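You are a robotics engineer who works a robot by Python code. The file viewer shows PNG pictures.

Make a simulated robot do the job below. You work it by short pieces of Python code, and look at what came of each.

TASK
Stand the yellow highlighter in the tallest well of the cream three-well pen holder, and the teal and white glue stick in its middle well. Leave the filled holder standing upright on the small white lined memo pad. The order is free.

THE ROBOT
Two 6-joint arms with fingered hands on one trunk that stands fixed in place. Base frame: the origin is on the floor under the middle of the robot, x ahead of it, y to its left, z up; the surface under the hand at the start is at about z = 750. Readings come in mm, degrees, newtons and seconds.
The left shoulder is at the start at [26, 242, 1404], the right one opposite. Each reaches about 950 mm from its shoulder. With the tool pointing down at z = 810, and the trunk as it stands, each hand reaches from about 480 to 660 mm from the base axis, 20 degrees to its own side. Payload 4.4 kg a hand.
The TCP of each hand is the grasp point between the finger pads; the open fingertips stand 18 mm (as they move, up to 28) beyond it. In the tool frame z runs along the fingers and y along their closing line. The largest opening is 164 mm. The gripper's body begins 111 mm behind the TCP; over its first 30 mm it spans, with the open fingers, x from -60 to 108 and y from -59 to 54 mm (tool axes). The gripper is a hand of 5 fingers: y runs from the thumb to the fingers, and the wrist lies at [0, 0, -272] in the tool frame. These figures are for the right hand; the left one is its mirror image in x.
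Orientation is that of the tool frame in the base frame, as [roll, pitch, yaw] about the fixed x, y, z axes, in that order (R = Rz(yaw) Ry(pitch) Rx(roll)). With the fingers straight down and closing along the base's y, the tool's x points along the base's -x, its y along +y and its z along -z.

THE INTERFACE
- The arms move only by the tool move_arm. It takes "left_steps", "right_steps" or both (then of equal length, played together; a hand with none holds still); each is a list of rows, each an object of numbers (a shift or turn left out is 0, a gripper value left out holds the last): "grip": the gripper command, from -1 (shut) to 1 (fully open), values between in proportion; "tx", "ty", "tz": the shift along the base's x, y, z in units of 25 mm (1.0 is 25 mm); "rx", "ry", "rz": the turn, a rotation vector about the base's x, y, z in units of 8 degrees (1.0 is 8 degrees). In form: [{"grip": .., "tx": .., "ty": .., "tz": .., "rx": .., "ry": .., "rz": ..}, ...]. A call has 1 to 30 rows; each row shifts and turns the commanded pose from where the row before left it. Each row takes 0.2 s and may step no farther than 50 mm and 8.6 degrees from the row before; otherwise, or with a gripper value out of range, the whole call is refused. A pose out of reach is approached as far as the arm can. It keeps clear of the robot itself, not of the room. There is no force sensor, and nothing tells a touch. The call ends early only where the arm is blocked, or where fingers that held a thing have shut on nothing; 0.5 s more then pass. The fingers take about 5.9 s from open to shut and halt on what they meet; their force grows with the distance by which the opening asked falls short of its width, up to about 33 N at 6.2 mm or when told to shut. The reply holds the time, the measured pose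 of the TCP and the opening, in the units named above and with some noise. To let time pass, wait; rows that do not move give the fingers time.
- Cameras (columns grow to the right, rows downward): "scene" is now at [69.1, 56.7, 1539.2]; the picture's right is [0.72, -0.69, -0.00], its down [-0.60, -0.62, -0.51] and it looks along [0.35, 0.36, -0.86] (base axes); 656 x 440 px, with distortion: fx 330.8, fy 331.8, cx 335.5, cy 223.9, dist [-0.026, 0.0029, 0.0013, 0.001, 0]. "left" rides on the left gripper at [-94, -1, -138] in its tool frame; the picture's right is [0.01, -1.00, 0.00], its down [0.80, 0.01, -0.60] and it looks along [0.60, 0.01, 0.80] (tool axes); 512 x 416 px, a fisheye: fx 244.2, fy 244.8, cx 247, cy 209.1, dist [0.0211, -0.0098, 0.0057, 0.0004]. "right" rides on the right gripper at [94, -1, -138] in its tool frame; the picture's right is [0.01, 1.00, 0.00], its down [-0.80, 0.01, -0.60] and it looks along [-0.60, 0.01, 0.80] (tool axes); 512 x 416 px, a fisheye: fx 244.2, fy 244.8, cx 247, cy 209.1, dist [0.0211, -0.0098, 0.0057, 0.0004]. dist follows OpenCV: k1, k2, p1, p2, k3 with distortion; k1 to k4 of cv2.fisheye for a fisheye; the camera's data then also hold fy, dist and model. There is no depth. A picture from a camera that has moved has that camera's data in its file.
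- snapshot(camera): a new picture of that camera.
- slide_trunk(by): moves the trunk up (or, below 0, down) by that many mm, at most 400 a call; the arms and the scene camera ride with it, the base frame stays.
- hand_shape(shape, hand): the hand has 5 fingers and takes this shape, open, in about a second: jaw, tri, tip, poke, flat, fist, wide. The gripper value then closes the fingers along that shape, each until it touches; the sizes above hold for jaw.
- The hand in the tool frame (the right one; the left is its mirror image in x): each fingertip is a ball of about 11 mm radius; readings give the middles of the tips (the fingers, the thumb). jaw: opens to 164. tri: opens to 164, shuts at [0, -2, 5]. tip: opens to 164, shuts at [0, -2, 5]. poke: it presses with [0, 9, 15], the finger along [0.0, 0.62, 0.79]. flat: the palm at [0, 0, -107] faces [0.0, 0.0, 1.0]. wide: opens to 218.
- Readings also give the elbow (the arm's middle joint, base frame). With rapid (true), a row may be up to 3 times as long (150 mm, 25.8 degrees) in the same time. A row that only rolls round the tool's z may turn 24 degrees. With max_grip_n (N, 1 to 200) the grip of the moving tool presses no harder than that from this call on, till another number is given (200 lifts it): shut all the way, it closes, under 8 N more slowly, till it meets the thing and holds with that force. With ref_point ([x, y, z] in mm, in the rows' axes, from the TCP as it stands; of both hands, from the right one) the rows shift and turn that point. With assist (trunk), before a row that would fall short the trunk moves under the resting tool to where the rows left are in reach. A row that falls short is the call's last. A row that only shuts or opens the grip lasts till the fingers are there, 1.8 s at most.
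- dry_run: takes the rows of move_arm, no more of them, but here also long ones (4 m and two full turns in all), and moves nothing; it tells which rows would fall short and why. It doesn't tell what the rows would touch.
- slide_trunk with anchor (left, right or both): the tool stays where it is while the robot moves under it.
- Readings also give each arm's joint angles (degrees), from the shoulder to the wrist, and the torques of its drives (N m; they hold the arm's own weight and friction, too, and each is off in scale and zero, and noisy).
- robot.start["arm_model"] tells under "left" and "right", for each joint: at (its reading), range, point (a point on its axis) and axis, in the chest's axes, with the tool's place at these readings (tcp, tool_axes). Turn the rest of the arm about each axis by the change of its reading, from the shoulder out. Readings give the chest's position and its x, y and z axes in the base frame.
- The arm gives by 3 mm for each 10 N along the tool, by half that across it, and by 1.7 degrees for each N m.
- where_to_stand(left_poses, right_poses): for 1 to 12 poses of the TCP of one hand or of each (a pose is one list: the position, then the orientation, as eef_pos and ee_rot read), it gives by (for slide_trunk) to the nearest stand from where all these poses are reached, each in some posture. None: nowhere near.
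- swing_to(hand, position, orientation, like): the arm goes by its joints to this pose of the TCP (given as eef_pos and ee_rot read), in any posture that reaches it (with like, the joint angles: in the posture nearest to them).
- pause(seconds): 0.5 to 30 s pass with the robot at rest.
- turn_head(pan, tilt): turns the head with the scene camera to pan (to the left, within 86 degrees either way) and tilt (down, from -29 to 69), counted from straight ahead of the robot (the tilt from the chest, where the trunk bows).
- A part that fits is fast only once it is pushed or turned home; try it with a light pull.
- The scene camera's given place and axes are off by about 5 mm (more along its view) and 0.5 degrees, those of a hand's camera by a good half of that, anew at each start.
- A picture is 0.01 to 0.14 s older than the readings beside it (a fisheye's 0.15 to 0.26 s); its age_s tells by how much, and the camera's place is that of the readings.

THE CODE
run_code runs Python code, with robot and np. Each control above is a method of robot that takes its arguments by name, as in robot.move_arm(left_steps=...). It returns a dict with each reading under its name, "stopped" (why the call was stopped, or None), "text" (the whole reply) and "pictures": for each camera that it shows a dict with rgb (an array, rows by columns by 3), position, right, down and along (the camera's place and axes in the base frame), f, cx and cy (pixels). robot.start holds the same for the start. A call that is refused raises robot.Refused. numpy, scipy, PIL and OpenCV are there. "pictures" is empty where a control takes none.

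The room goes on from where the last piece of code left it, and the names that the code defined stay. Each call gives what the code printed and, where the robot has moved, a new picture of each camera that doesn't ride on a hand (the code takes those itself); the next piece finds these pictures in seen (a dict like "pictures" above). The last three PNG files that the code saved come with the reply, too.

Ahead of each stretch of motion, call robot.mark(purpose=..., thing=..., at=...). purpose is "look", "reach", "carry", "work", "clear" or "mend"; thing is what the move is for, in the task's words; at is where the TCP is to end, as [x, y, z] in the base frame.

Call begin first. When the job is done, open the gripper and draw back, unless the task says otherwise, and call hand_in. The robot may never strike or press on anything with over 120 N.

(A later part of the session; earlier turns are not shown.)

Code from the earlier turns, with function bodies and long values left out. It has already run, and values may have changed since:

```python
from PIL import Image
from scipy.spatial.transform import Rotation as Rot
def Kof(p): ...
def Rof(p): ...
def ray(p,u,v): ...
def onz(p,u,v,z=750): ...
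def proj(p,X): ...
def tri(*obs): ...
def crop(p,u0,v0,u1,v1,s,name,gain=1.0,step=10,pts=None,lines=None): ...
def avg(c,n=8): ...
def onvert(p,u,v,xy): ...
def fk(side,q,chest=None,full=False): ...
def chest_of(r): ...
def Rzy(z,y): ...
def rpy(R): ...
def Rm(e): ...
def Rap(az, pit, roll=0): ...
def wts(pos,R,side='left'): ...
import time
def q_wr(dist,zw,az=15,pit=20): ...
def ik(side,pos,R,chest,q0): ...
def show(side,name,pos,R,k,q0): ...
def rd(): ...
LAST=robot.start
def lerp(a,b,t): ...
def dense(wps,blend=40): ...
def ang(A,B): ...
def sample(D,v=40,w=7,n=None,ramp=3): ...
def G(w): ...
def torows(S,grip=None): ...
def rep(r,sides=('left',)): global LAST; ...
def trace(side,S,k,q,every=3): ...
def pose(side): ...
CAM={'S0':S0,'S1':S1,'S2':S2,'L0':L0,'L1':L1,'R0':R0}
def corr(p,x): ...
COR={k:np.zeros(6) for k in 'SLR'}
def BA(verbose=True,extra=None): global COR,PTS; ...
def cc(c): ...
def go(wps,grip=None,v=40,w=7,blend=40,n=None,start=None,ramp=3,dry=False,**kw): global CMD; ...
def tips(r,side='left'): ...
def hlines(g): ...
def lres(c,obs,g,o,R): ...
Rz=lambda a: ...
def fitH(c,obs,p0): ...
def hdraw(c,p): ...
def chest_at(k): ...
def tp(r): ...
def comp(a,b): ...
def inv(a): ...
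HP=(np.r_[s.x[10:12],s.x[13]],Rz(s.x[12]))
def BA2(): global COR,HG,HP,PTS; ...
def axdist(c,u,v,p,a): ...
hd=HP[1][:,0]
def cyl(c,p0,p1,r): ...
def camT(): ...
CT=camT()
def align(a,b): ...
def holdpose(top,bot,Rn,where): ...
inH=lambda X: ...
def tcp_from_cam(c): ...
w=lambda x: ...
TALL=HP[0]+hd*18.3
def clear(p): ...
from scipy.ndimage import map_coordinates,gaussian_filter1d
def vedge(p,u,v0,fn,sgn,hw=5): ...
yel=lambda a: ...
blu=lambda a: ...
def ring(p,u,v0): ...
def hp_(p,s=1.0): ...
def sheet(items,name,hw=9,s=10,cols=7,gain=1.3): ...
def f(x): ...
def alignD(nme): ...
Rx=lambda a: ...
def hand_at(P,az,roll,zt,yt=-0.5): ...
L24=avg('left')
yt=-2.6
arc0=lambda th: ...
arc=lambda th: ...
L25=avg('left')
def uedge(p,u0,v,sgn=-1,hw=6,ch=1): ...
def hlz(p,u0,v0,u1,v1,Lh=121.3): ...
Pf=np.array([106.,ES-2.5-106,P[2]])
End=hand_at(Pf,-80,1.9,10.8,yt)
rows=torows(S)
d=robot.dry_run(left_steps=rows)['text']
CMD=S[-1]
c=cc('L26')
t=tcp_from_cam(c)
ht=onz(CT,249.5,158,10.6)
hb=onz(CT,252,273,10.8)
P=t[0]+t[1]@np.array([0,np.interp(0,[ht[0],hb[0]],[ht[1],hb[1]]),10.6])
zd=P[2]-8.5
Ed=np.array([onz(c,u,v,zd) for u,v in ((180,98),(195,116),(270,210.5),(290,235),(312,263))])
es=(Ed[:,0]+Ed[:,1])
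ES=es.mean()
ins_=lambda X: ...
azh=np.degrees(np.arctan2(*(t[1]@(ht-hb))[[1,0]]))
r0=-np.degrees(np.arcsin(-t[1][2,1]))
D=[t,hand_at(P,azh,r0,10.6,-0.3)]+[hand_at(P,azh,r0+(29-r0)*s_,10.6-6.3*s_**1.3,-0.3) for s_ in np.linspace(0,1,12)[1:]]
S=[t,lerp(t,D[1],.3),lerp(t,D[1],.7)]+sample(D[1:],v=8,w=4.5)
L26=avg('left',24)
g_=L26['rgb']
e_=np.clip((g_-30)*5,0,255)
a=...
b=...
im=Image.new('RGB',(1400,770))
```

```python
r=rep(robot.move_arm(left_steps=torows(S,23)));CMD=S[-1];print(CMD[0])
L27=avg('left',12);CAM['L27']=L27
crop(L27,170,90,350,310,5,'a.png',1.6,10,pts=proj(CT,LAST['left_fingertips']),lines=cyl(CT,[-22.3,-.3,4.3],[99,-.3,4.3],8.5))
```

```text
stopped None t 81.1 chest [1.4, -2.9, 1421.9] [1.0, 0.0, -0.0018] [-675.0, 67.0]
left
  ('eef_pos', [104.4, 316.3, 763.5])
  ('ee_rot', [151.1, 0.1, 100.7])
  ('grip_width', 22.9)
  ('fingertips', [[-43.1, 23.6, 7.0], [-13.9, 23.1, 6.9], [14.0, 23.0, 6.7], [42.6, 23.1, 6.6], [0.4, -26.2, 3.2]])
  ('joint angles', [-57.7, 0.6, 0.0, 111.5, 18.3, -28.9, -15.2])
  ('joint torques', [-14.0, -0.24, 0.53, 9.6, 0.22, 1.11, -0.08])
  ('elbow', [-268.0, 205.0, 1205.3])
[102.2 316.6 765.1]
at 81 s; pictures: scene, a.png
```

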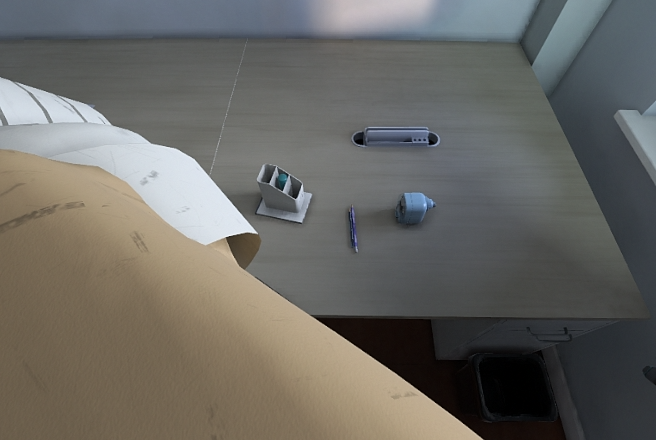

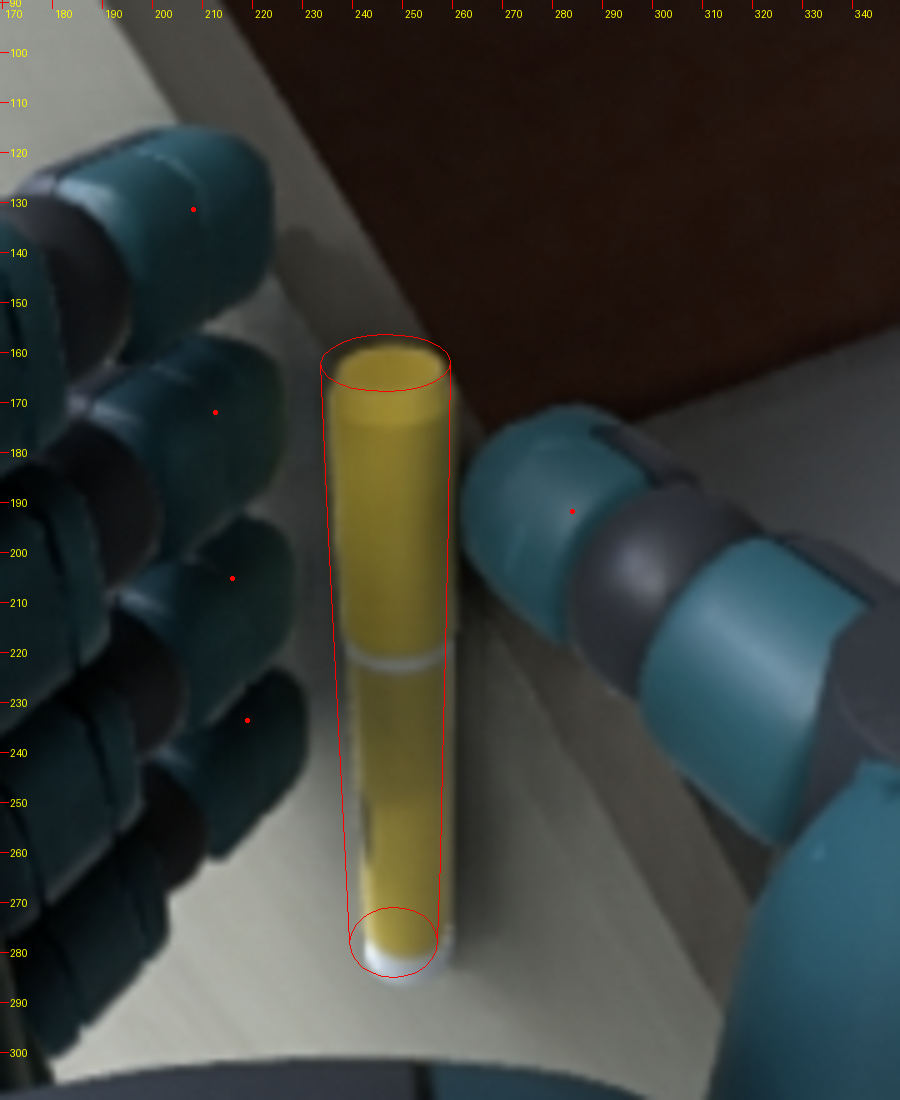

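```python
z_=hlz(L27,248,159,250.5,286.5)
up=float(np.clip(4.8-z_,0,1.5))
r=rep(robot.move_arm(left_steps=[{'grip':-1,'tz':up/25},{'grip':-1},{'grip':-1},{'grip':-1}],max_grip_n=9))
L28=avg('left',12);CAM['L28']=L28
crop(L28,170,90,350,310,5,'a.png',1.8,10,pts=proj(CT,LAST['left_fingertips']),lines=cyl(CT,[-22.3,-.3,4.3],[99,-.3,4.3],8.5))
```

```text
edges 158.6 286.4 z 1.2 [-22.8  98.5]
stopped None t 82.0 chest [1.5, -3.2, 1421.9] [1.0, 0.0, -0.0019] [-675.0, 67.0]
left
  ('eef_pos', [105.1, 317.1, 765.9])
  ('ee_rot', [151.2, 0.1, 100.7])
  ('grip_width', 11.6)
  ('fingertips', [[-43.0, 15.9, 6.2], [-14.0, 16.0, 6.4], [14.4, 16.0, 7.1], [42.4, 15.8, 7.0], [-0.3, -23.5, 3.6]])
  ('joint angles', [-57.8, 0.6, 0.0, 111.9, 18.2, -29.1, -15.1])
  ('joint torques', [-13.61, 0.38, 0.76, 8.33, 0.29, 0.77, -0.04])
  ('elbow', [-271.1, 202.0, 1204.8])
at 82 s; pictures: scene, a.png
```

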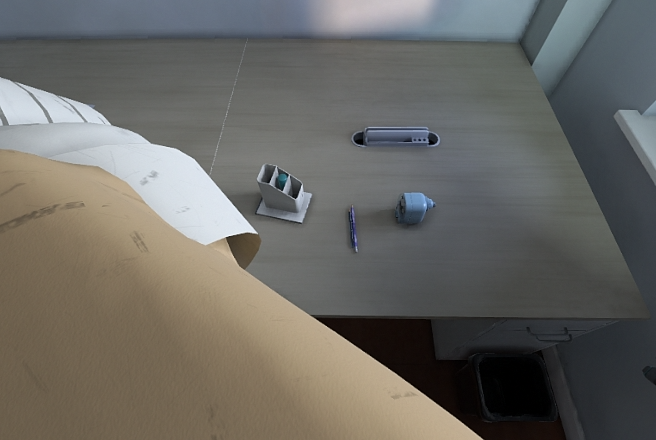

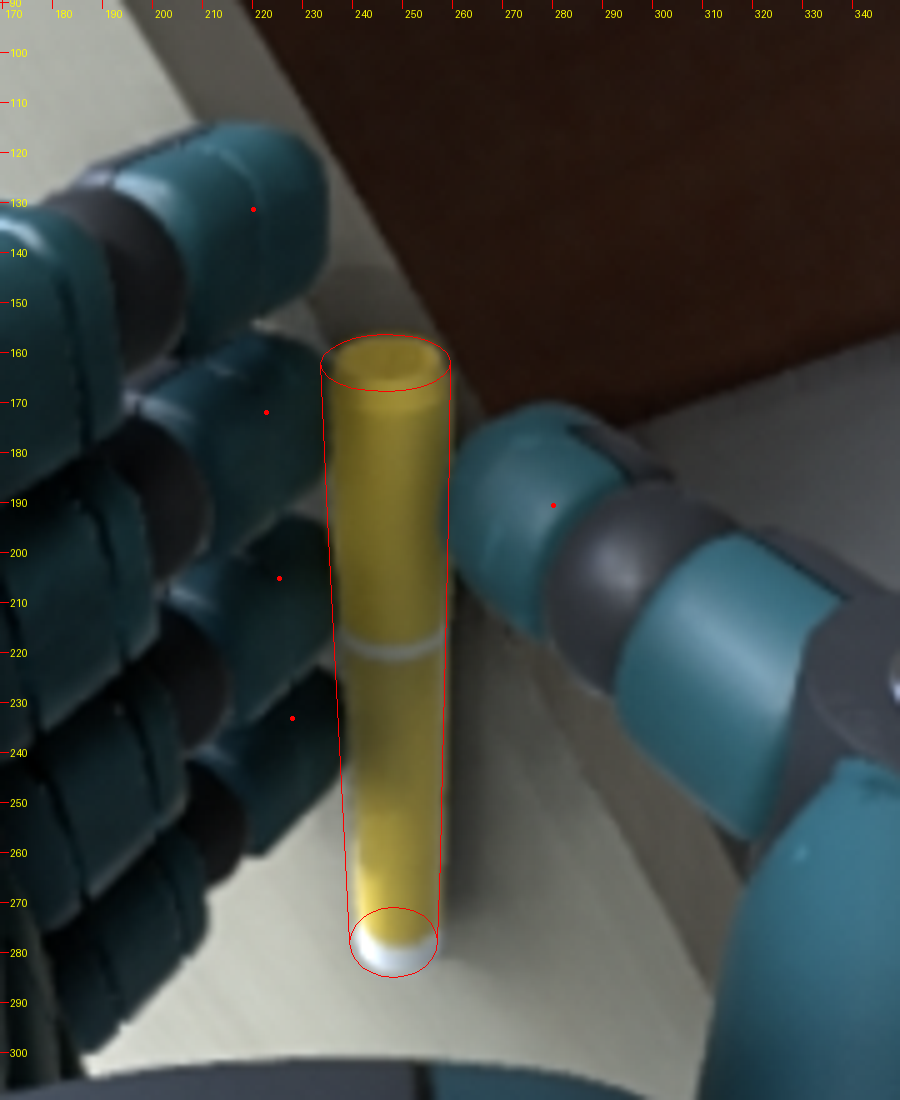

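```python
r=rep(robot.move_arm(left_steps=[{'tz':d/25} for d in (0.5,1.5,2.5,2.5,1)]))
L29=avg('left',12);CAM['L29']=L29
crop(L29,170,90,350,310,5,'a.png',1.8,10,pts=proj(CT,LAST['left_fingertips']),lines=cyl(CT,[-22.3,-.3,4.3],[99,-.3,4.3],8.5))
```

```text
stopped None t 83.3 chest [1.5, -2.9, 1421.9] [1.0, 0.0, -0.0019] [-675.0, 67.0]
left
  ('eef_pos', [103.7, 316.2, 772.6])
  ('ee_rot', [151.2, 0.1, 100.7])
  ('grip_width', 13.1)
  ('fingertips', [[-43.4, 14.1, 6.4], [-13.6, 14.3, 6.2], [14.6, 14.7, 5.8], [43.1, 14.3, 6.2], [-0.2, -23.8, 2.9]])
  ('joint angles', [-58.6, 0.5, 0.0, 113.5, 18.1, -30.1, -15.0])
  ('joint torques', [-13.89, -0.74, 0.66, 10.26, 0.22, 1.02, -0.18])
  ('elbow', [-272.6, 201.6, 1209.2])
at 83 s; pictures: scene, a.png
```

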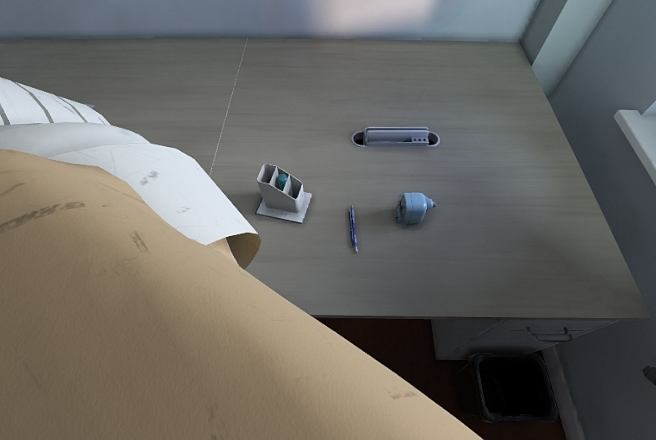

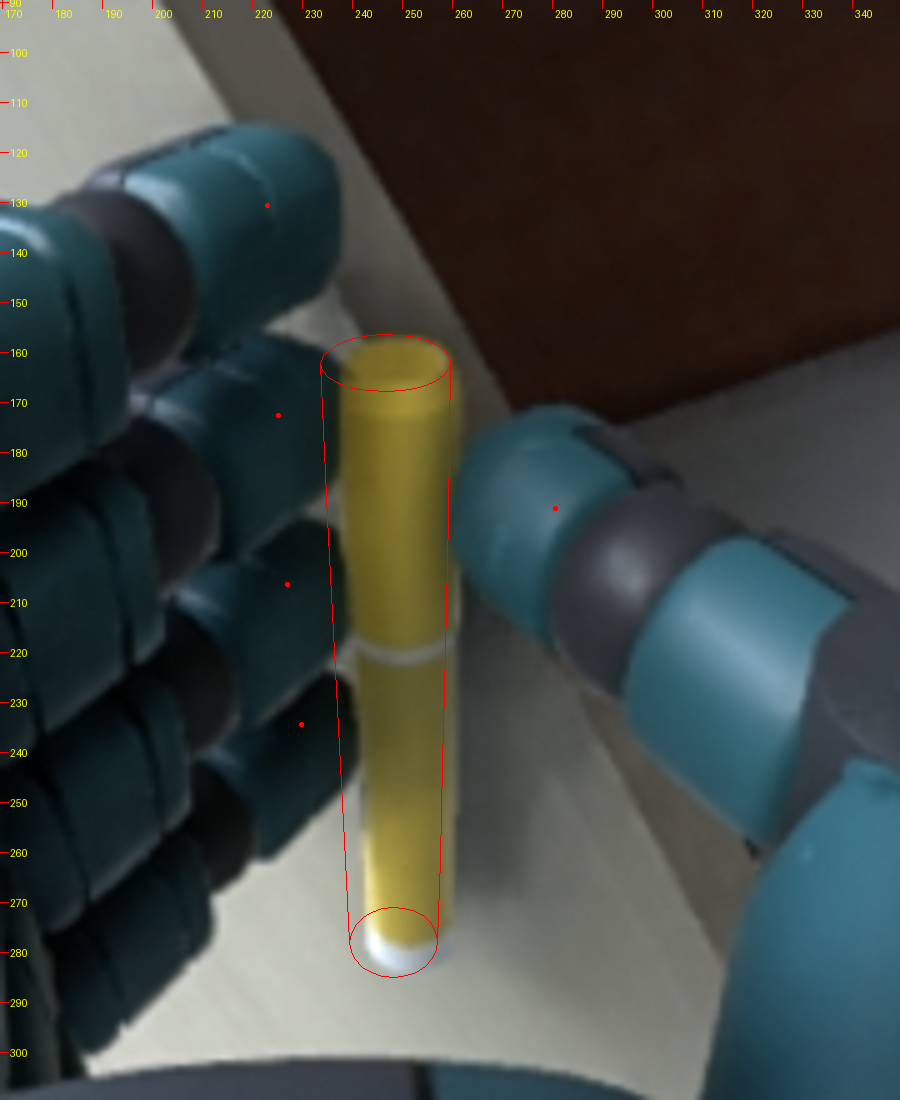

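```python
ht=onz(CT,248.8,161.3,3.6);hb=onz(CT,251.3,278.3,3.6);print(ht,hb,np.linalg.norm(ht-hb))
Hov=holdpose(ht,hb,Rap(10,0),[*TALL[:2],895]);print(Hov[0],rpy(Hov[1]))
ch=chest_of(LAST);p0=pose('left')
Pa=(p0[0]+[14,16,42],p0[1])
qa=show('left','a',*Pa,ch,LAST['left_joint angles'])
Mid=(np.array([285,490,992.]),Hov[1])
qb=show('left','b',*Mid,ch,[-40,30,0,100,30,35,100]);qc=show('left','c',*Hov,ch,qb)
J=[fk('left',qa+(qb-qa)*s_,ch) for s_ in np.linspace(0,1,41)]
D=dense([p0,(p0[0]+[0,0,24],p0[1]),Pa,J[3]],10)+J[4:-4]+dense([J[-4],(Mid[0]+[0,0,4],Mid[1]),Hov],30)
HAND=np.array([hb,(hb+ht)/2,[55,17,15],[55,70,-20],[55,70,-80],[62,0,-110],[0,-60,-20],[-55,70,-20],[-55,17,15],[0,-24,17]])
S=sample(D,v=22,w=6);print(len(S),[tuple(map(int,clear(p))) for p in S])
trace('left',S,ch,np.array(LAST['left_joint angles']),2)
print(robot.dry_run(left_steps=torows(S))['text'])
Sx=avg('scene');crop(Sx,240,150,320,230,10,'a.png',1.3,10,lines=hdraw(corr(Sx,COR['S']),HP))
```

```text
[-23.   -1.7   3.6] [98.9 -3.2  3.6] 121.90922627025734
[318.6 575.8 993.9] [90.00000000000034, 89.30461931364357, 100.00000000000033]
a  [-58.5   6.3   0.  121.1  16.1 -37.1  -6.3] err 0.0 elbow [-285.1  228.8 1214.3] wrist [ -11.   308.3 1052.9]
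b  [-45.7  29.4   0.   99.4  31.6  35.   89.7] err 0.0 elbow [-228.2  381.8 1200.6] wrist [ 17.2 442.8 992. ]
c  [-39.   40.1   0.   88.9  37.9  37.7  95.4] err 0.0 elbow [-181.6  445.1 1209.5] wrist [ 50.8 528.7 993.9]
28 [(224, -4), (224, 3), (223, 17), (210, 32), (195, 40), (184, 42), (174, 47), (164, 52), (155, 54), (146, 54), (137, 54), (129, 56), (121, 58), (113, 61), (104, 65), (93, 70), (83, 77), (72, 84), (63, 93), (56, 104), (54, 116), (52, 131), (41, 144), (27, 146), (18, 146), (17, 145), (17, 145), (17, 145)]
 0 [103.7 316.2 772.6]  [-57.3   1.7   0.  113.   17.5 -31.  -13. ] err 0.0 elbow [-275.   203.6 1203.5] wrist [ -25.   292.3 1010.9]
 2 [104.4 317.  793.7]  [-59.1   2.    0.  117.3  17.2 -33.5 -12.2] err 0.0 elbow [-282.3  202.3 1212.6] wrist [ -24.3  293.2 1032.1]
 4 [128.  338.  816.9]  [-58.    7.3   0.  120.2  16.9 -34.1  -2.4] err 0.0 elbow [-284.1  235.9 1213.1] wrist [ -10.7  312.7 1049.4]
 6 [154.6 353.6 824.7]  [-56.6   9.7   0.  117.8  18.4 -26.3   8.1] err 0.0 elbow [-280.4  252.5 1209.5] wrist [  -9.2  323.5 1039.6]
 8 [179.2 369.7 836. ]  [-55.2  12.2   0.  115.5  20.1 -18.5  18.5] err 0.0 elbow [-276.2  269.6 1206.6] wrist [  -7.5  335.6 1030.7]
10 [201.8 386.1 850.5]  [-53.8  14.7   0.  113.2  21.8 -10.7  28.8] err 0.0 elbow [-271.2  286.4 1204.1] wrist [  -5.4  348.6 1022.5]
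12 [222.2 403.  868. ]  [-52.5  17.2   0.  110.8  23.5  -3.   39. ] err 0.0 elbow [-265.5  303.  1202.1] wrist [  -2.8  362.4 1015.1]
14 [240.2 420.3 888.4]  [-51.1  19.7   0.  108.5  25.1   4.7  49.4] err 0.0 elbow [-259.1  319.5 1200.7] wrist [   0.2  377.  1008.6]
16 [255.7 438.  911.4]  [-49.8  22.1   0.  106.2  26.7  12.4  59.6] err 0.0 elbow [-252.1  335.7 1199.8] wrist [   3.7  392.6 1002.9]
18 [268.5 455.7 936.8]  [-48.4  24.6   0.  103.9  28.4  20.1  69.8] err 0.0 elbow [-244.5  351.6 1199.5] wrist [  7.7 408.9 998.2]
20 [278.4 473.5 964.3]  [-47.   27.1   0.  101.6  30.1  27.8  80. ] err 0.0 elbow [-236.4  367.3 1199.8] wrist [ 12.4 426.1 994.5]
22 [287.7 496.9 993.2]  [-45.6  30.8   0.   99.4  33.3  34.5  88.6] err 0.0 elbow [-226.1  389.5 1203.7] wrist [ 19.9 449.8 995.6]
24 [303.1 536.3 994.9]  [-42.5  35.9   0.   94.7  36.9  36.3  91.3] err 0.0 elbow [-204.8  420.4 1207.2] wrist [ 35.3 489.1 994.9]
26 [316.  569.2 994.1]  [-39.6  39.5   0.   89.9  37.9  37.5  94.6] err 0.0 elbow [-185.6  441.4 1209.2] wrist [ 48.2 522.1 994. ]
27 [318.6 575.8 993.9]  [-39.   40.1   0.   88.9  37.9  37.7  95.4] err 0.0 elbow [-181.6  445.1 1209.5] wrist [ 50.8 528.7 993.9]
left hand would fall short: row 13, 14, 15, 16, 17, 18, 19, 20, 21, 22 (row 13: the arm can't take that pose from this posture; short by 11.0 mm and 4.0 degrees; another posture of the arm reaches the last pose; with assist the robot looks for a place from which the rows are in reach)
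left fingertips at the last pose, as now bent (base frame): [[322.0, 591.0, 1037.0], [322.0, 591.0, 1008.0], [322.0, 592.0, 980.0], [322.0, 592.0, 951.0], [326.0, 554.0, 994.0]]
at 83 s; pictures: scene, a.png
```

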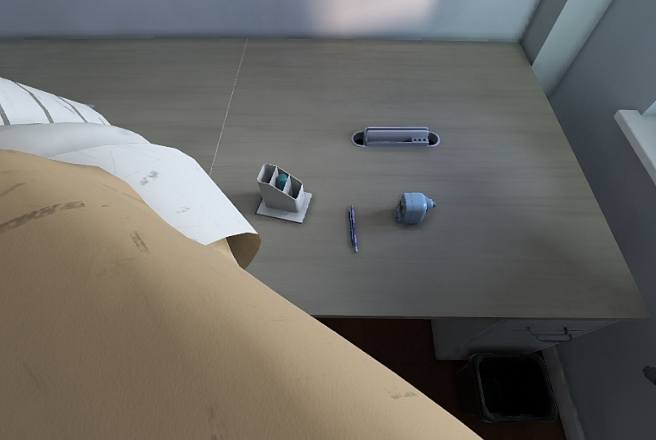

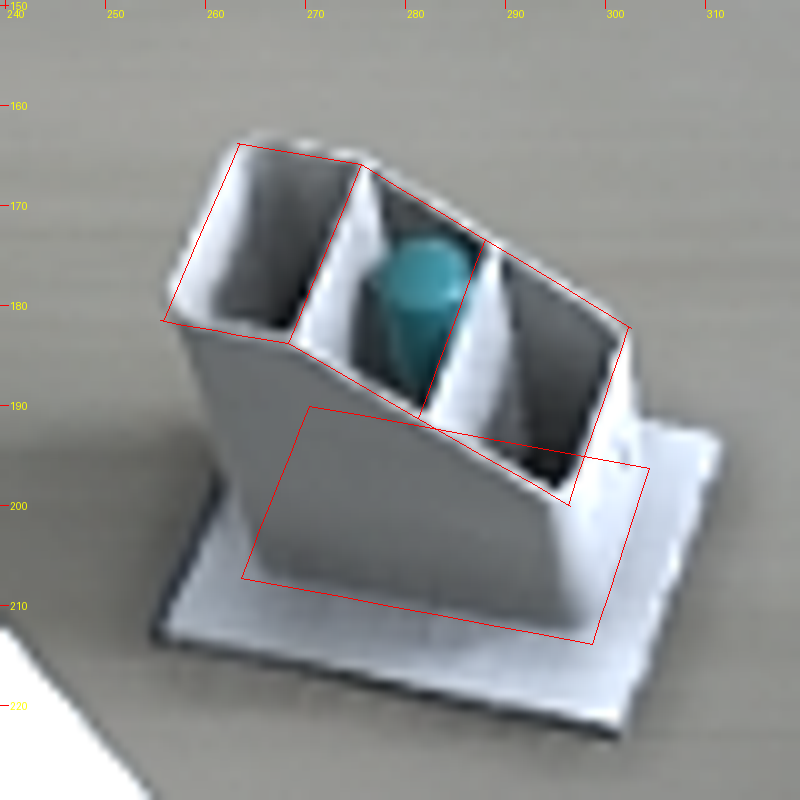

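```python
pf,Rf=fk('left',LAST['left_joint angles'],ch);dl=p0[0]-pf;print(dl,ang(Rf,p0[1]))
def build(dl,gap=3.0):
    ch2=(ch[0]+dl,ch[1])
    qa,_=ik('left',*Pa,ch2,LAST['left_joint angles']);qb,_=ik('left',*Mid,ch2,[-40,30,0,100,30,35,100])
    Q=lambda s_:fk('left',qa+(qb-qa)*s_,ch2);sj=lambda j:(j-qa[5])/(qb[5]-qa[5])
    A=dense([p0,(p0[0]+[0,0,24],p0[1]),Pa,Q(.075)],10)+[Q(s_) for s_ in np.linspace(.1,sj(-gap),16)]
    B=[Q(s_) for s_ in np.linspace(sj(gap),.9,16)]+dense([Q(.925),(Mid[0]+[0,0,4],Mid[1]),Hov],30)
    SA=sample(A,v=22,w=7.5,ramp=1);SB=sample(B,v=24,w=7.5,ramp=1)
    return [SA[0],lerp(SA[0],SA[1],.35)]+SA[1:]+SB[:-1]+[lerp(SB[-2],SB[-1],.65),SB[-1]]
for k in ([0,0,0],[3,0,0],[-3,0,0],[0,3,0],[0,-3,0],[0,0,3],[0,0,-3]):
    S=build(dl+k,2.5);rows=torows(S);print(k,len(rows),max(ang(a[1],b[1]) for a,b in zip(S,S[1:])).round(1),robot.dry_run(left_steps=rows)['text'][:110].split('\n')[0])
```

```text
[ 5.   4.3 -3.5] 0.46377704957552557
[0, 0, 0] 24 7.5 left hand would fall short: row 12, 13, 14 (row 12: the arm can't take that pose from this posture; short by 1
[3, 0, 0] 24 7.6 every row is in reach
[-3, 0, 0] 24 7.5 left hand would fall short: row 12, 13, 14, 15, 16, 17, 18, 19 (row 12: the arm can't take that pose from this
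[0, 3, 0] 24 7.6 every row is in reach
[0, -3, 0] 24 7.5 left hand would fall short: row 12 (row 12: the arm can't take that pose from this posture; short by 9.0 mm an
[0, 0, 3] 24 7.6 every row is in reach
[0, 0, -3] 24 7.5 every row is in reach
at 83 s; pictures: scene
```

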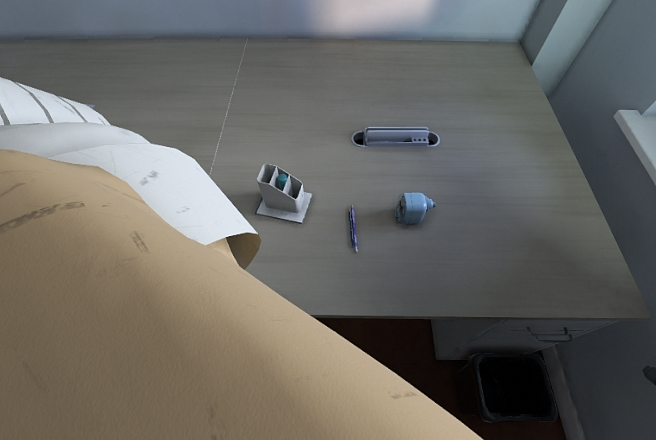

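```python
robot.mark(purpose='carry',thing='yellow highlighter',at=[319,576,938])
Pa=(p0[0]+[30,30,72],p0[1])
qa,_=ik('left',*Pa,ch,LAST['left_joint angles']);qb,_=ik('left',*Mid,ch,[-40,30,0,100,30,35,100])
print([tuple(map(int,clear(fk('left',qa+(qb-qa)*s_,ch)))) for s_ in np.linspace(0,1,11)])
go([(p0[0]+[0,0,26],p0[1]),Pa],v=20,blend=12)
L30=avg('left',4);CAM['L30']=L30;hlz(L30,249,157,251,285)
assert LAST['left_grip_width']>10.5
r=rep(robot.swing_to(hand='left',position=Mid[0].tolist(),orientation=rpy(Mid[1]),like=qb.tolist()))
L31=avg('left',8);CAM['L31']=L31
crop(L31,100,110,350,320,4,'a.png',1.4,10,lines=cyl(CT,ht,hb,8.5)+hdraw(cc('L31'),HP))
S12=avg('scene',12);CAM['S12']=S12;t=tcp_from_cam(cc('L31'))
crop(S12,235,130,335,230,9,'b.png',1.3,10,lines=cyl(cc('S12'),w(ht),w(hb),8.5))
```

```text
[(184, 68), (165, 70), (149, 76), (134, 73), (120, 71), (107, 73), (92, 78), (74, 87), (59, 101), (54, 119), (46, 143)]
stopped None t 85.1 chest [1.9, -1.4, 1422.0] [1.0, 0.0, -0.0019] [-675.0, 67.0]
left
  ('eef_pos', [134.2, 346.4, 847.2])
  ('ee_rot', [151.0, 0.6, 100.2])
  ('grip_width', 13.1)
  ('fingertips', [[-43.4, 14.1, 6.4], [-13.6, 14.3, 6.2], [14.6, 14.7, 5.8], [43.1, 14.3, 6.2], [-0.2, -23.8, 2.9]])
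  ('joint angles', [-59.5, 10.9, 0.0, 127.1, 16.1, -40.7, -1.1])
  ('joint torques', [-12.31, 0.62, 0.5, 10.39, 0.08, 1.15, -0.11])
  ('elbow', [-286.6, 261.7, 1227.6])
aim [133.7 346.2 844.6] [151.2   0.1 100.7]
edges 158.6 285.9 z 2.1 [-22.4  98.9]
Traceback (most recent call last):
  File "code66", line 9, in <module>
    r=rep(robot.swing_to(hand='left',position=Mid[0].tolist(),orientation=rpy(Mid[1]),like=qb.tolist()))
          ~~~~~~~~~~~~~~^^^^^^^^^^^^^^^^^^^^^^^^^^^^^^^^^^^^^^^^^^^^^^^^^^^^^^^^^^^^^^^^^^^^^^^^^^^^^^^
Refused: it found no way there; nothing moved
at 85 s; pictures: scene
```

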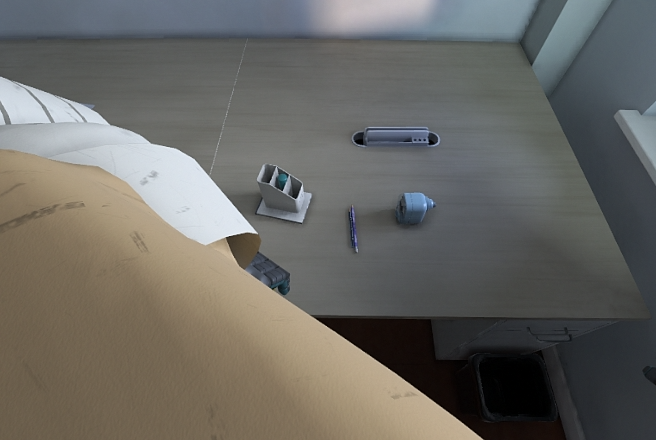

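```python
ch=chest_of(LAST);p0=(pose('left')[0]*.5+CMD[0]*.5,CMD[1]);ch2=(ch[0]+dl,ch[1])
qa,_=ik('left',*p0,ch2,LAST['left_joint angles']);qb,_=ik('left',*Mid,ch2,[-40,30,0,100,30,35,100]);print(qa,qb)
sj=lambda j:(j-qa[5])/(qb[5]-qa[5]);s0=sj(0);qs=qa+(qb-qa)*s0
R0_=fk('left',qs,ch2)[1];a6=Rot.from_matrix(fk('left',qs+np.eye(7)[5],ch2)[1]@R0_.T).as_rotvec();a6/=np.linalg.norm(a6);an=np.cross(R0_[:,2],a6)
def build(eps,gap=2.5,mid=0):
    def Q(s_):
        p,R=fk('left',qa+(qb-qa)*s_,ch2);b=np.interp(s_,[0,s0-.12,s0+.12,.925],[0,1,1,0]);W=p-272*R[:,2]
        R=Rot.from_rotvec(an*np.radians(eps*b)).as_matrix()@R;return W+272*R[:,2],R
    A=[Q(s_) for s_ in np.linspace(0,sj(mid-gap),16)]
    B=[Q(s_) for s_ in np.linspace(sj(mid+gap),.9,16)]+dense([Q(.925),(Mid[0]+[0,0,4],Mid[1]),Hov],30)
    SA=sample(A,v=22,w=7.5,ramp=1);SB=sample(B,v=24,w=7.5,ramp=1)
    return [SA[0],lerp(SA[0],SA[1],.35)]+SA[1:]+SB[:-1]+[lerp(SB[-2],SB[-1],.65),SB[-1]]
for mid in (-2,-1,0,1,2):
    o=''
    for eps in np.arange(-3,3.01,.25):
        d=robot.dry_run(left_steps=torows(build(eps,2.7,mid)))['text'];o+='#' if d.startswith('every') else ('j' if 'joint' in d[:200] else '.')
    print(mid,o)
```

```text
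[-59.3  10.3   0.  127.5  15.1 -41.9  -0.7] [-46.9  28.9   0.  100.8  31.4  34.9  89.3]
-2 .........###.............
-1 .........###.............
0 ........####.............
1 .........###.............
2 ........####.............
at 85 s; pictures: scene
```

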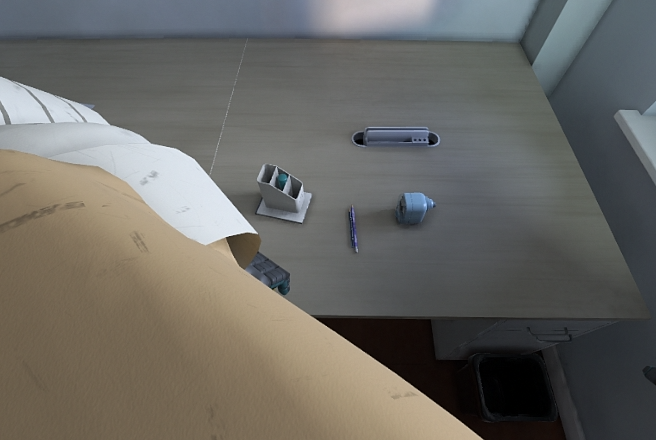

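```python
S=build(-0.56,2.7,0);rows=torows(S);print(len(rows),[tuple(map(int,clear(p))) for p in S])
assert robot.dry_run(left_steps=rows)['text'].startswith('every')
r=rep(robot.move_arm(left_steps=rows));CMD=S[-1];print(CMD[0])
L31=avg('left',8);CAM['L31']=L31
crop(L31,190,140,310,320,6,'a.png',1.3,10,lines=cyl(CT,ht,hb,8.5)+hdraw(cc('L31'),HP))
crop(L31,200,220,300,320,10,'c.png',1.3,10)
S12=avg('scene',12);CAM['S12']=S12;t=tcp_from_cam(cc('L31'))
crop(S12,215,110,315,225,9,'b.png',1.3,10,lines=cyl(cc('S12'),w(ht),w(hb),8.5))
print(inH(w(ht)),inH(w(hb)))
```

```text
21 [(184, 69), (179, 69), (172, 70), (160, 72), (150, 76), (140, 76), (131, 74), (123, 73), (114, 73), (106, 74), (95, 78), (82, 83), (70, 89), (60, 99), (55, 110), (55, 124), (46, 141), (31, 146), (19, 146), (17, 145), (17, 145), (17, 145)]
stopped None t 90.5 chest [2.7, 1.1, 1422.0] [1.0, 0.0, -0.0028] [-675.0, 67.0]
left
  ('eef_pos', [317.2, 576.3, 993.4])
  ('ee_rot', [76.0, 89.1, 86.0])
  ('grip_width', 13.0)
  ('fingertips', [[-43.4, 14.1, 6.4], [-13.6, 14.3, 6.2], [14.6, 14.7, 5.8], [43.1, 14.3, 6.2], [-0.2, -23.8, 2.9]])
  ('joint angles', [-40.6, 39.7, 0.0, 90.9, 38.8, 38.4, 93.4])
  ('joint torques', [-5.82, 6.16, 0.53, 7.41, 0.12, 2.21, -0.07])
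  ('elbow', [-182.3, 449.9, 1211.5])
[318.6 575.8 993.9]
[ 17.2  -0.8 257.4] [ 17.   -0.3 135.5]
at 91 s; pictures: scene, a.png, c.png, b.png
```

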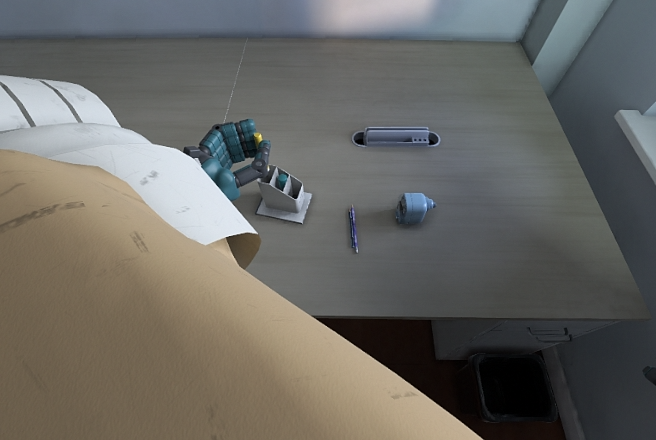

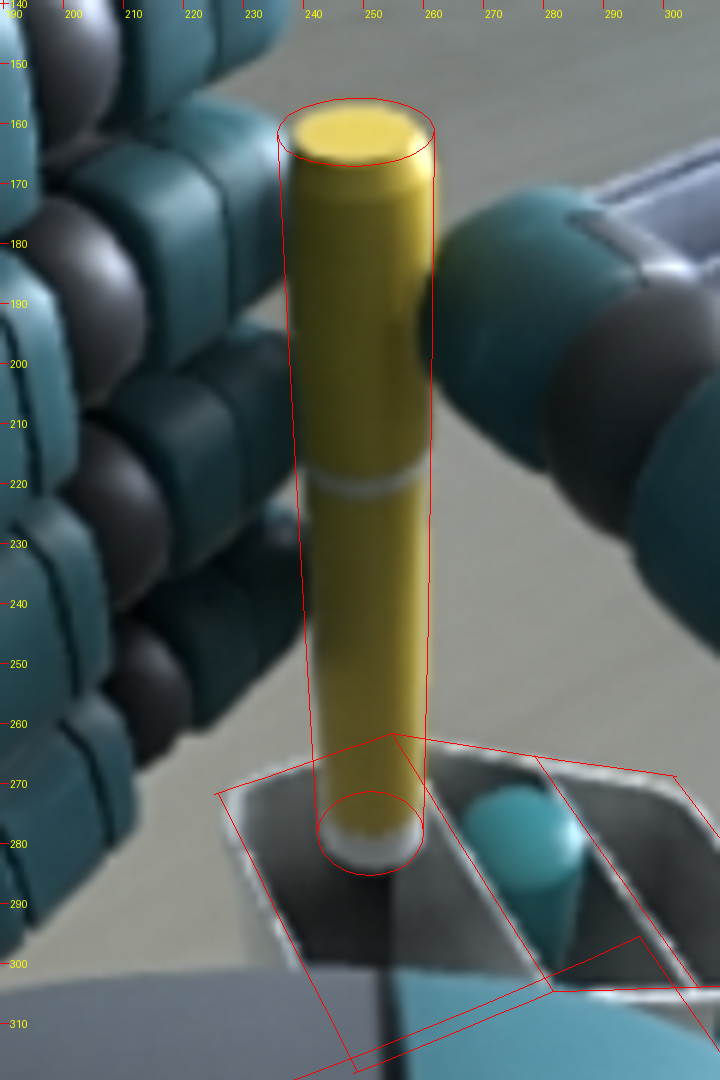

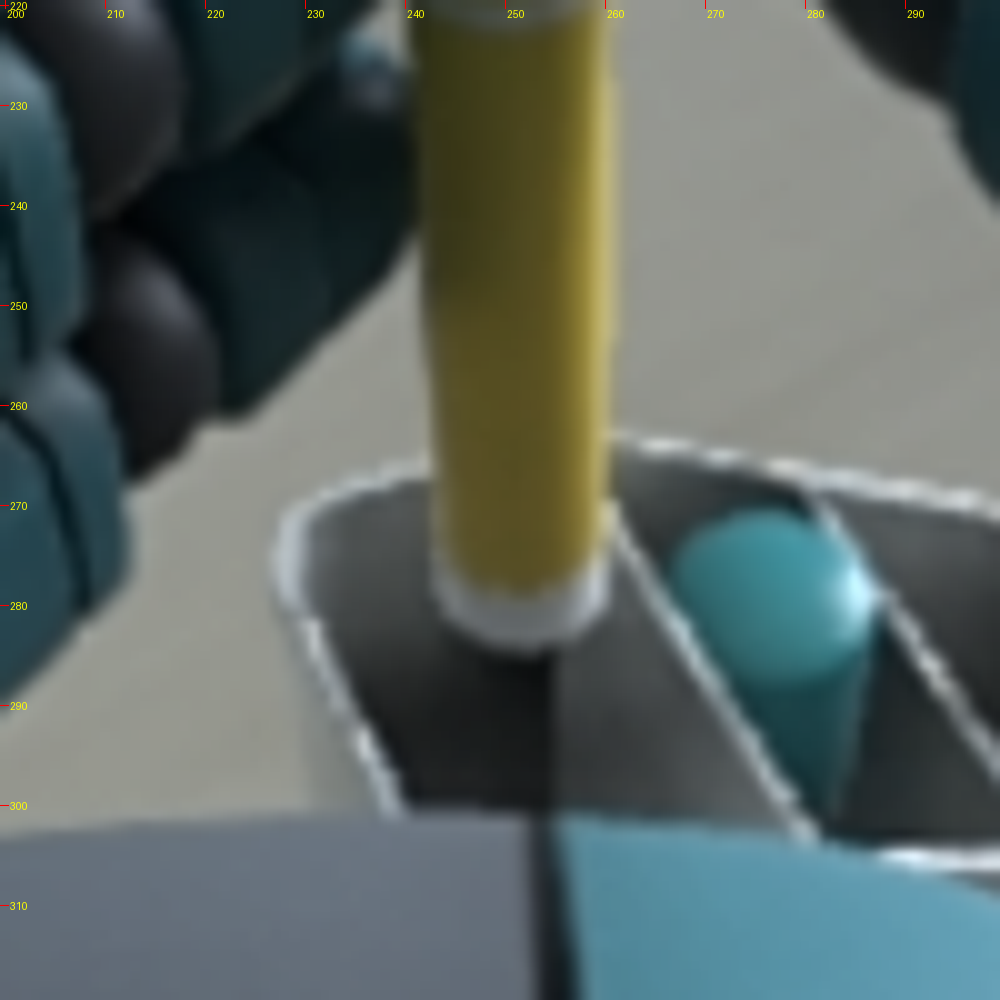

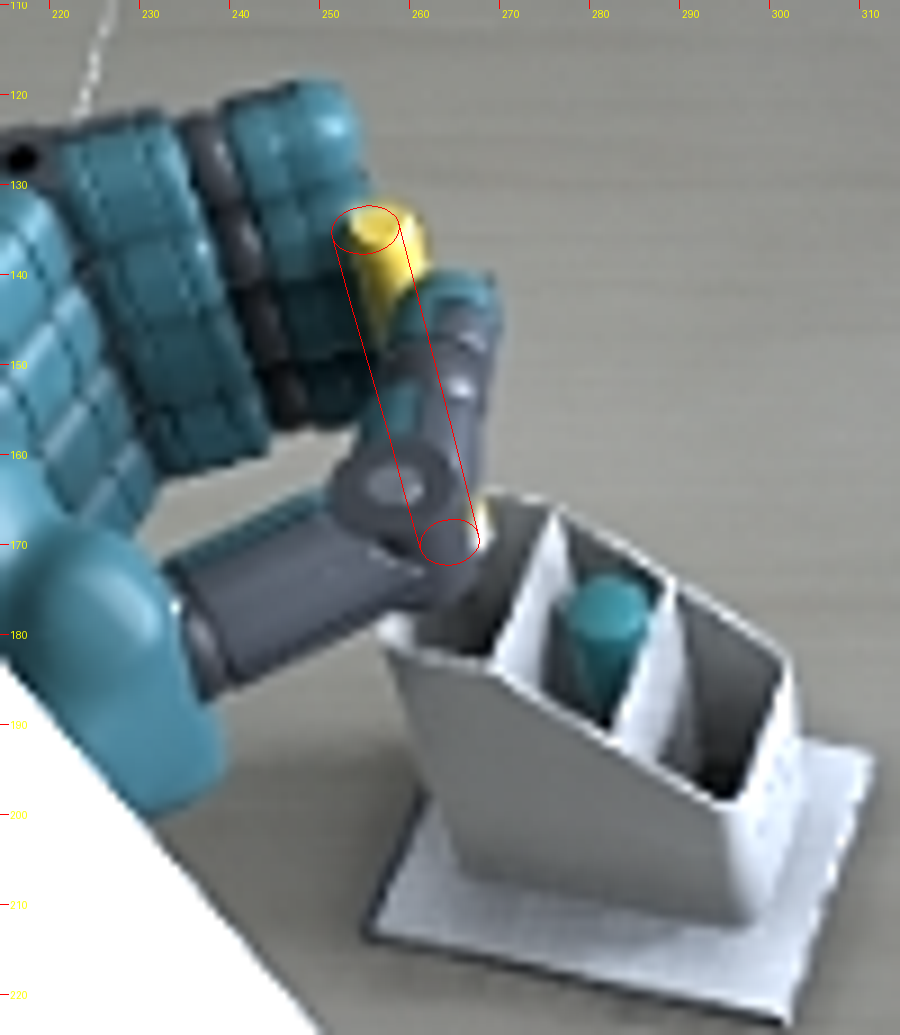

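```python
go([(t[0]+hd*0.5+[0,0,-54.5],t[1])],start=t,v=10)
L32=avg('left',8);CAM['L32']=L32;t=tcp_from_cam(cc('L32'));print(inH(w(ht)),inH(w(hb)))
crop(L32,190,140,340,320,6,'a.png',1.3,10,lines=cyl(CT,ht,hb,8.5)+hdraw(cc('L32'),HP)[:8])
```

```text
stopped None t 92.4 chest [2.8, 1.0, 1422.0] [1.0, 0.0, -0.0028] [-675.0, 67.0]
left
  ('eef_pos', [317.6, 576.0, 937.9])
  ('ee_rot', [70.2, 89.0, 80.5])
  ('grip_width', 13.0)
  ('fingertips', [[-43.4, 14.1, 6.4], [-13.6, 14.3, 6.2], [14.6, 14.7, 5.8], [43.1, 14.3, 6.2], [-0.2, -23.8, 2.9]])
  ('joint angles', [-34.3, 33.7, 0.0, 78.1, 26.9, 43.3, 101.0])
  ('joint torques', [-4.32, 6.64, 0.53, 7.6, 0.33, 2.08, -0.16])
  ('elbow', [-158.5, 422.7, 1170.6])
aim [317.7 575.9 939.3] [77.5 89.1 87.6]
[ 18.2  -0.9 201.9] [18.  -0.2 80. ]
at 92 s; pictures: scene, a.png
```

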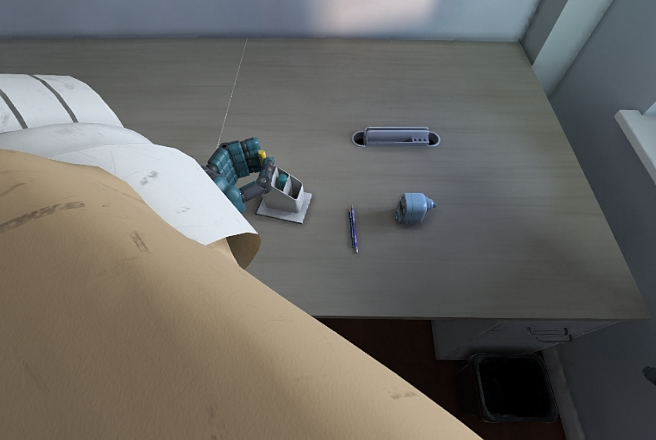

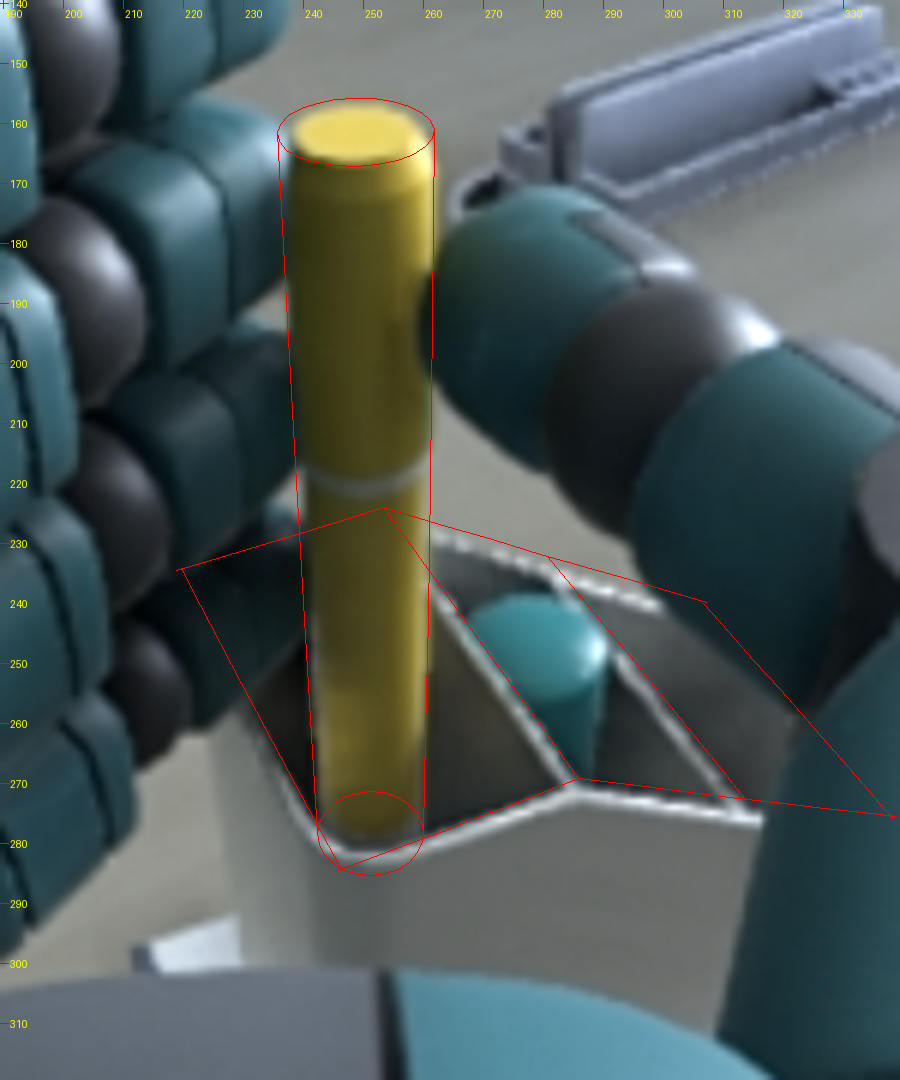

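```python
Fin=(np.array([265,520,1040.]),t[1])
robot.mark(purpose='clear',thing='yellow highlighter',at=Fin[0].tolist())
r=rep(robot.move_arm(left_steps=[{'grip':G(30)}]))
L33=avg('left',8);CAM['L33']=L33
crop(L33,190,140,340,320,6,'a.png',1.3,10)
```

```text
stopped None t 93.6 chest [2.8, 1.0, 1422.0] [1.0, 0.0, -0.0028] [-675.0, 67.0]
left
  ('eef_pos', [317.7, 576.1, 938.3])
  ('ee_rot', [75.3, 89.1, 85.5])
  ('grip_width', 29.6)
  ('fingertips', [[-43.2, 26.0, 6.9], [-13.9, 26.3, 7.7], [13.4, 26.0, 6.6], [42.8, 25.8, 6.8], [-0.5, -30.0, 2.7]])
  ('joint angles', [-34.3, 33.8, 0.0, 78.3, 27.0, 43.1, 100.9])
  ('joint torques', [-4.31, 6.62, 0.54, 7.13, 0.27, 2.08, -0.13])
  ('elbow', [-158.3, 426.9, 1173.2])
at 94 s; pictures: scene, a.png
```

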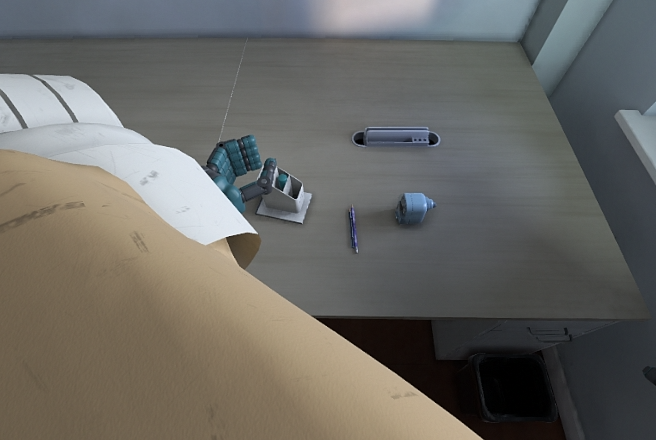

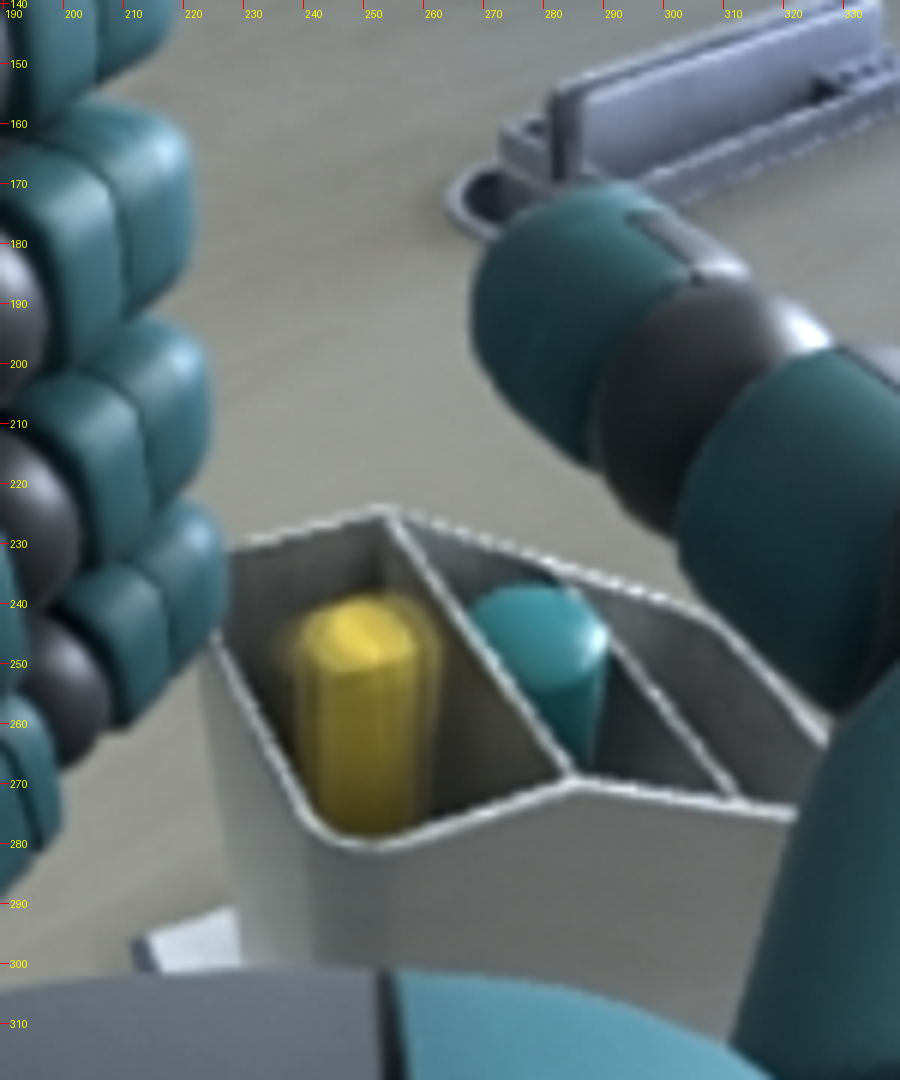

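```python
p0=pose('left');Fin=(np.array([280,590,1080.]),p0[1])
robot.mark(purpose='clear',thing='yellow highlighter',at=Fin[0].tolist())
go([(p0[0]+[0,0,50],p0[1]),Fin],grip=164,v=20,blend=20)
```

```text
stopped None t 96.7 chest [2.3, 1.5, 1422.0] [1.0, 0.0, -0.0025] [-675.0, 67.0]
left
  ('eef_pos', [280.5, 589.7, 1080.3])
  ('ee_rot', [85.3, 89.1, 95.3])
  ('grip_width', 164.2)
  ('fingertips', [[-42.9, 92.7, 7.6], [-14.2, 93.5, 7.8], [14.0, 93.0, 7.9], [43.3, 93.3, 6.4], [-0.1, -96.9, 1.9]])
  ('joint angles', [-55.4, 55.5, 0.0, 105.3, 61.5, 44.6, 82.4])
  ('joint torques', [-7.22, 5.44, 0.3, 4.69, -0.18, 2.14, -0.24])
  ('elbow', [-208.4, 501.5, 1321.9])
aim [ 280.  590. 1080.] [75.3 89.1 85.5]
at 97 s; pictures: scene
```

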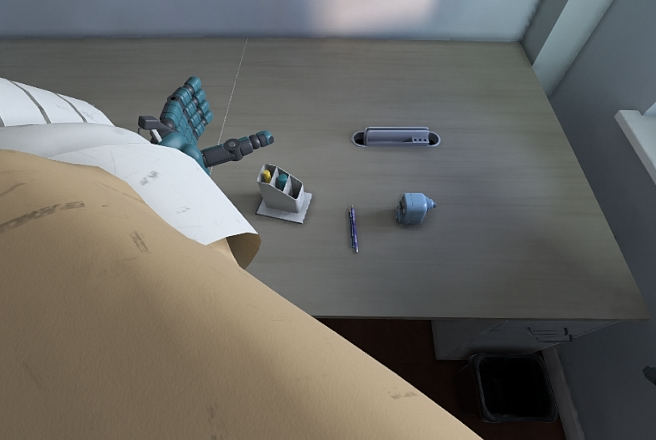

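```python
time.sleep(2)
L34=avg('left',8);CAM['L34']=L34;S13=avg('scene',12);CAM['S13']=S13
crop(S13,240,145,325,230,11,'a.png',1.2,10)
crop(S13,230,110,460,300,5,'b.png',1.2,10,pts=proj(cc('S13'),[PTS[n] for n in ('padA','padB','padC','padD','pen1','pen2','ridge1','hole')]))
crop(L34,0,0,512,416,2,'c.png',1.2,50)
```

```text
at 97 s; pictures: a.png, b.png, c.png
```

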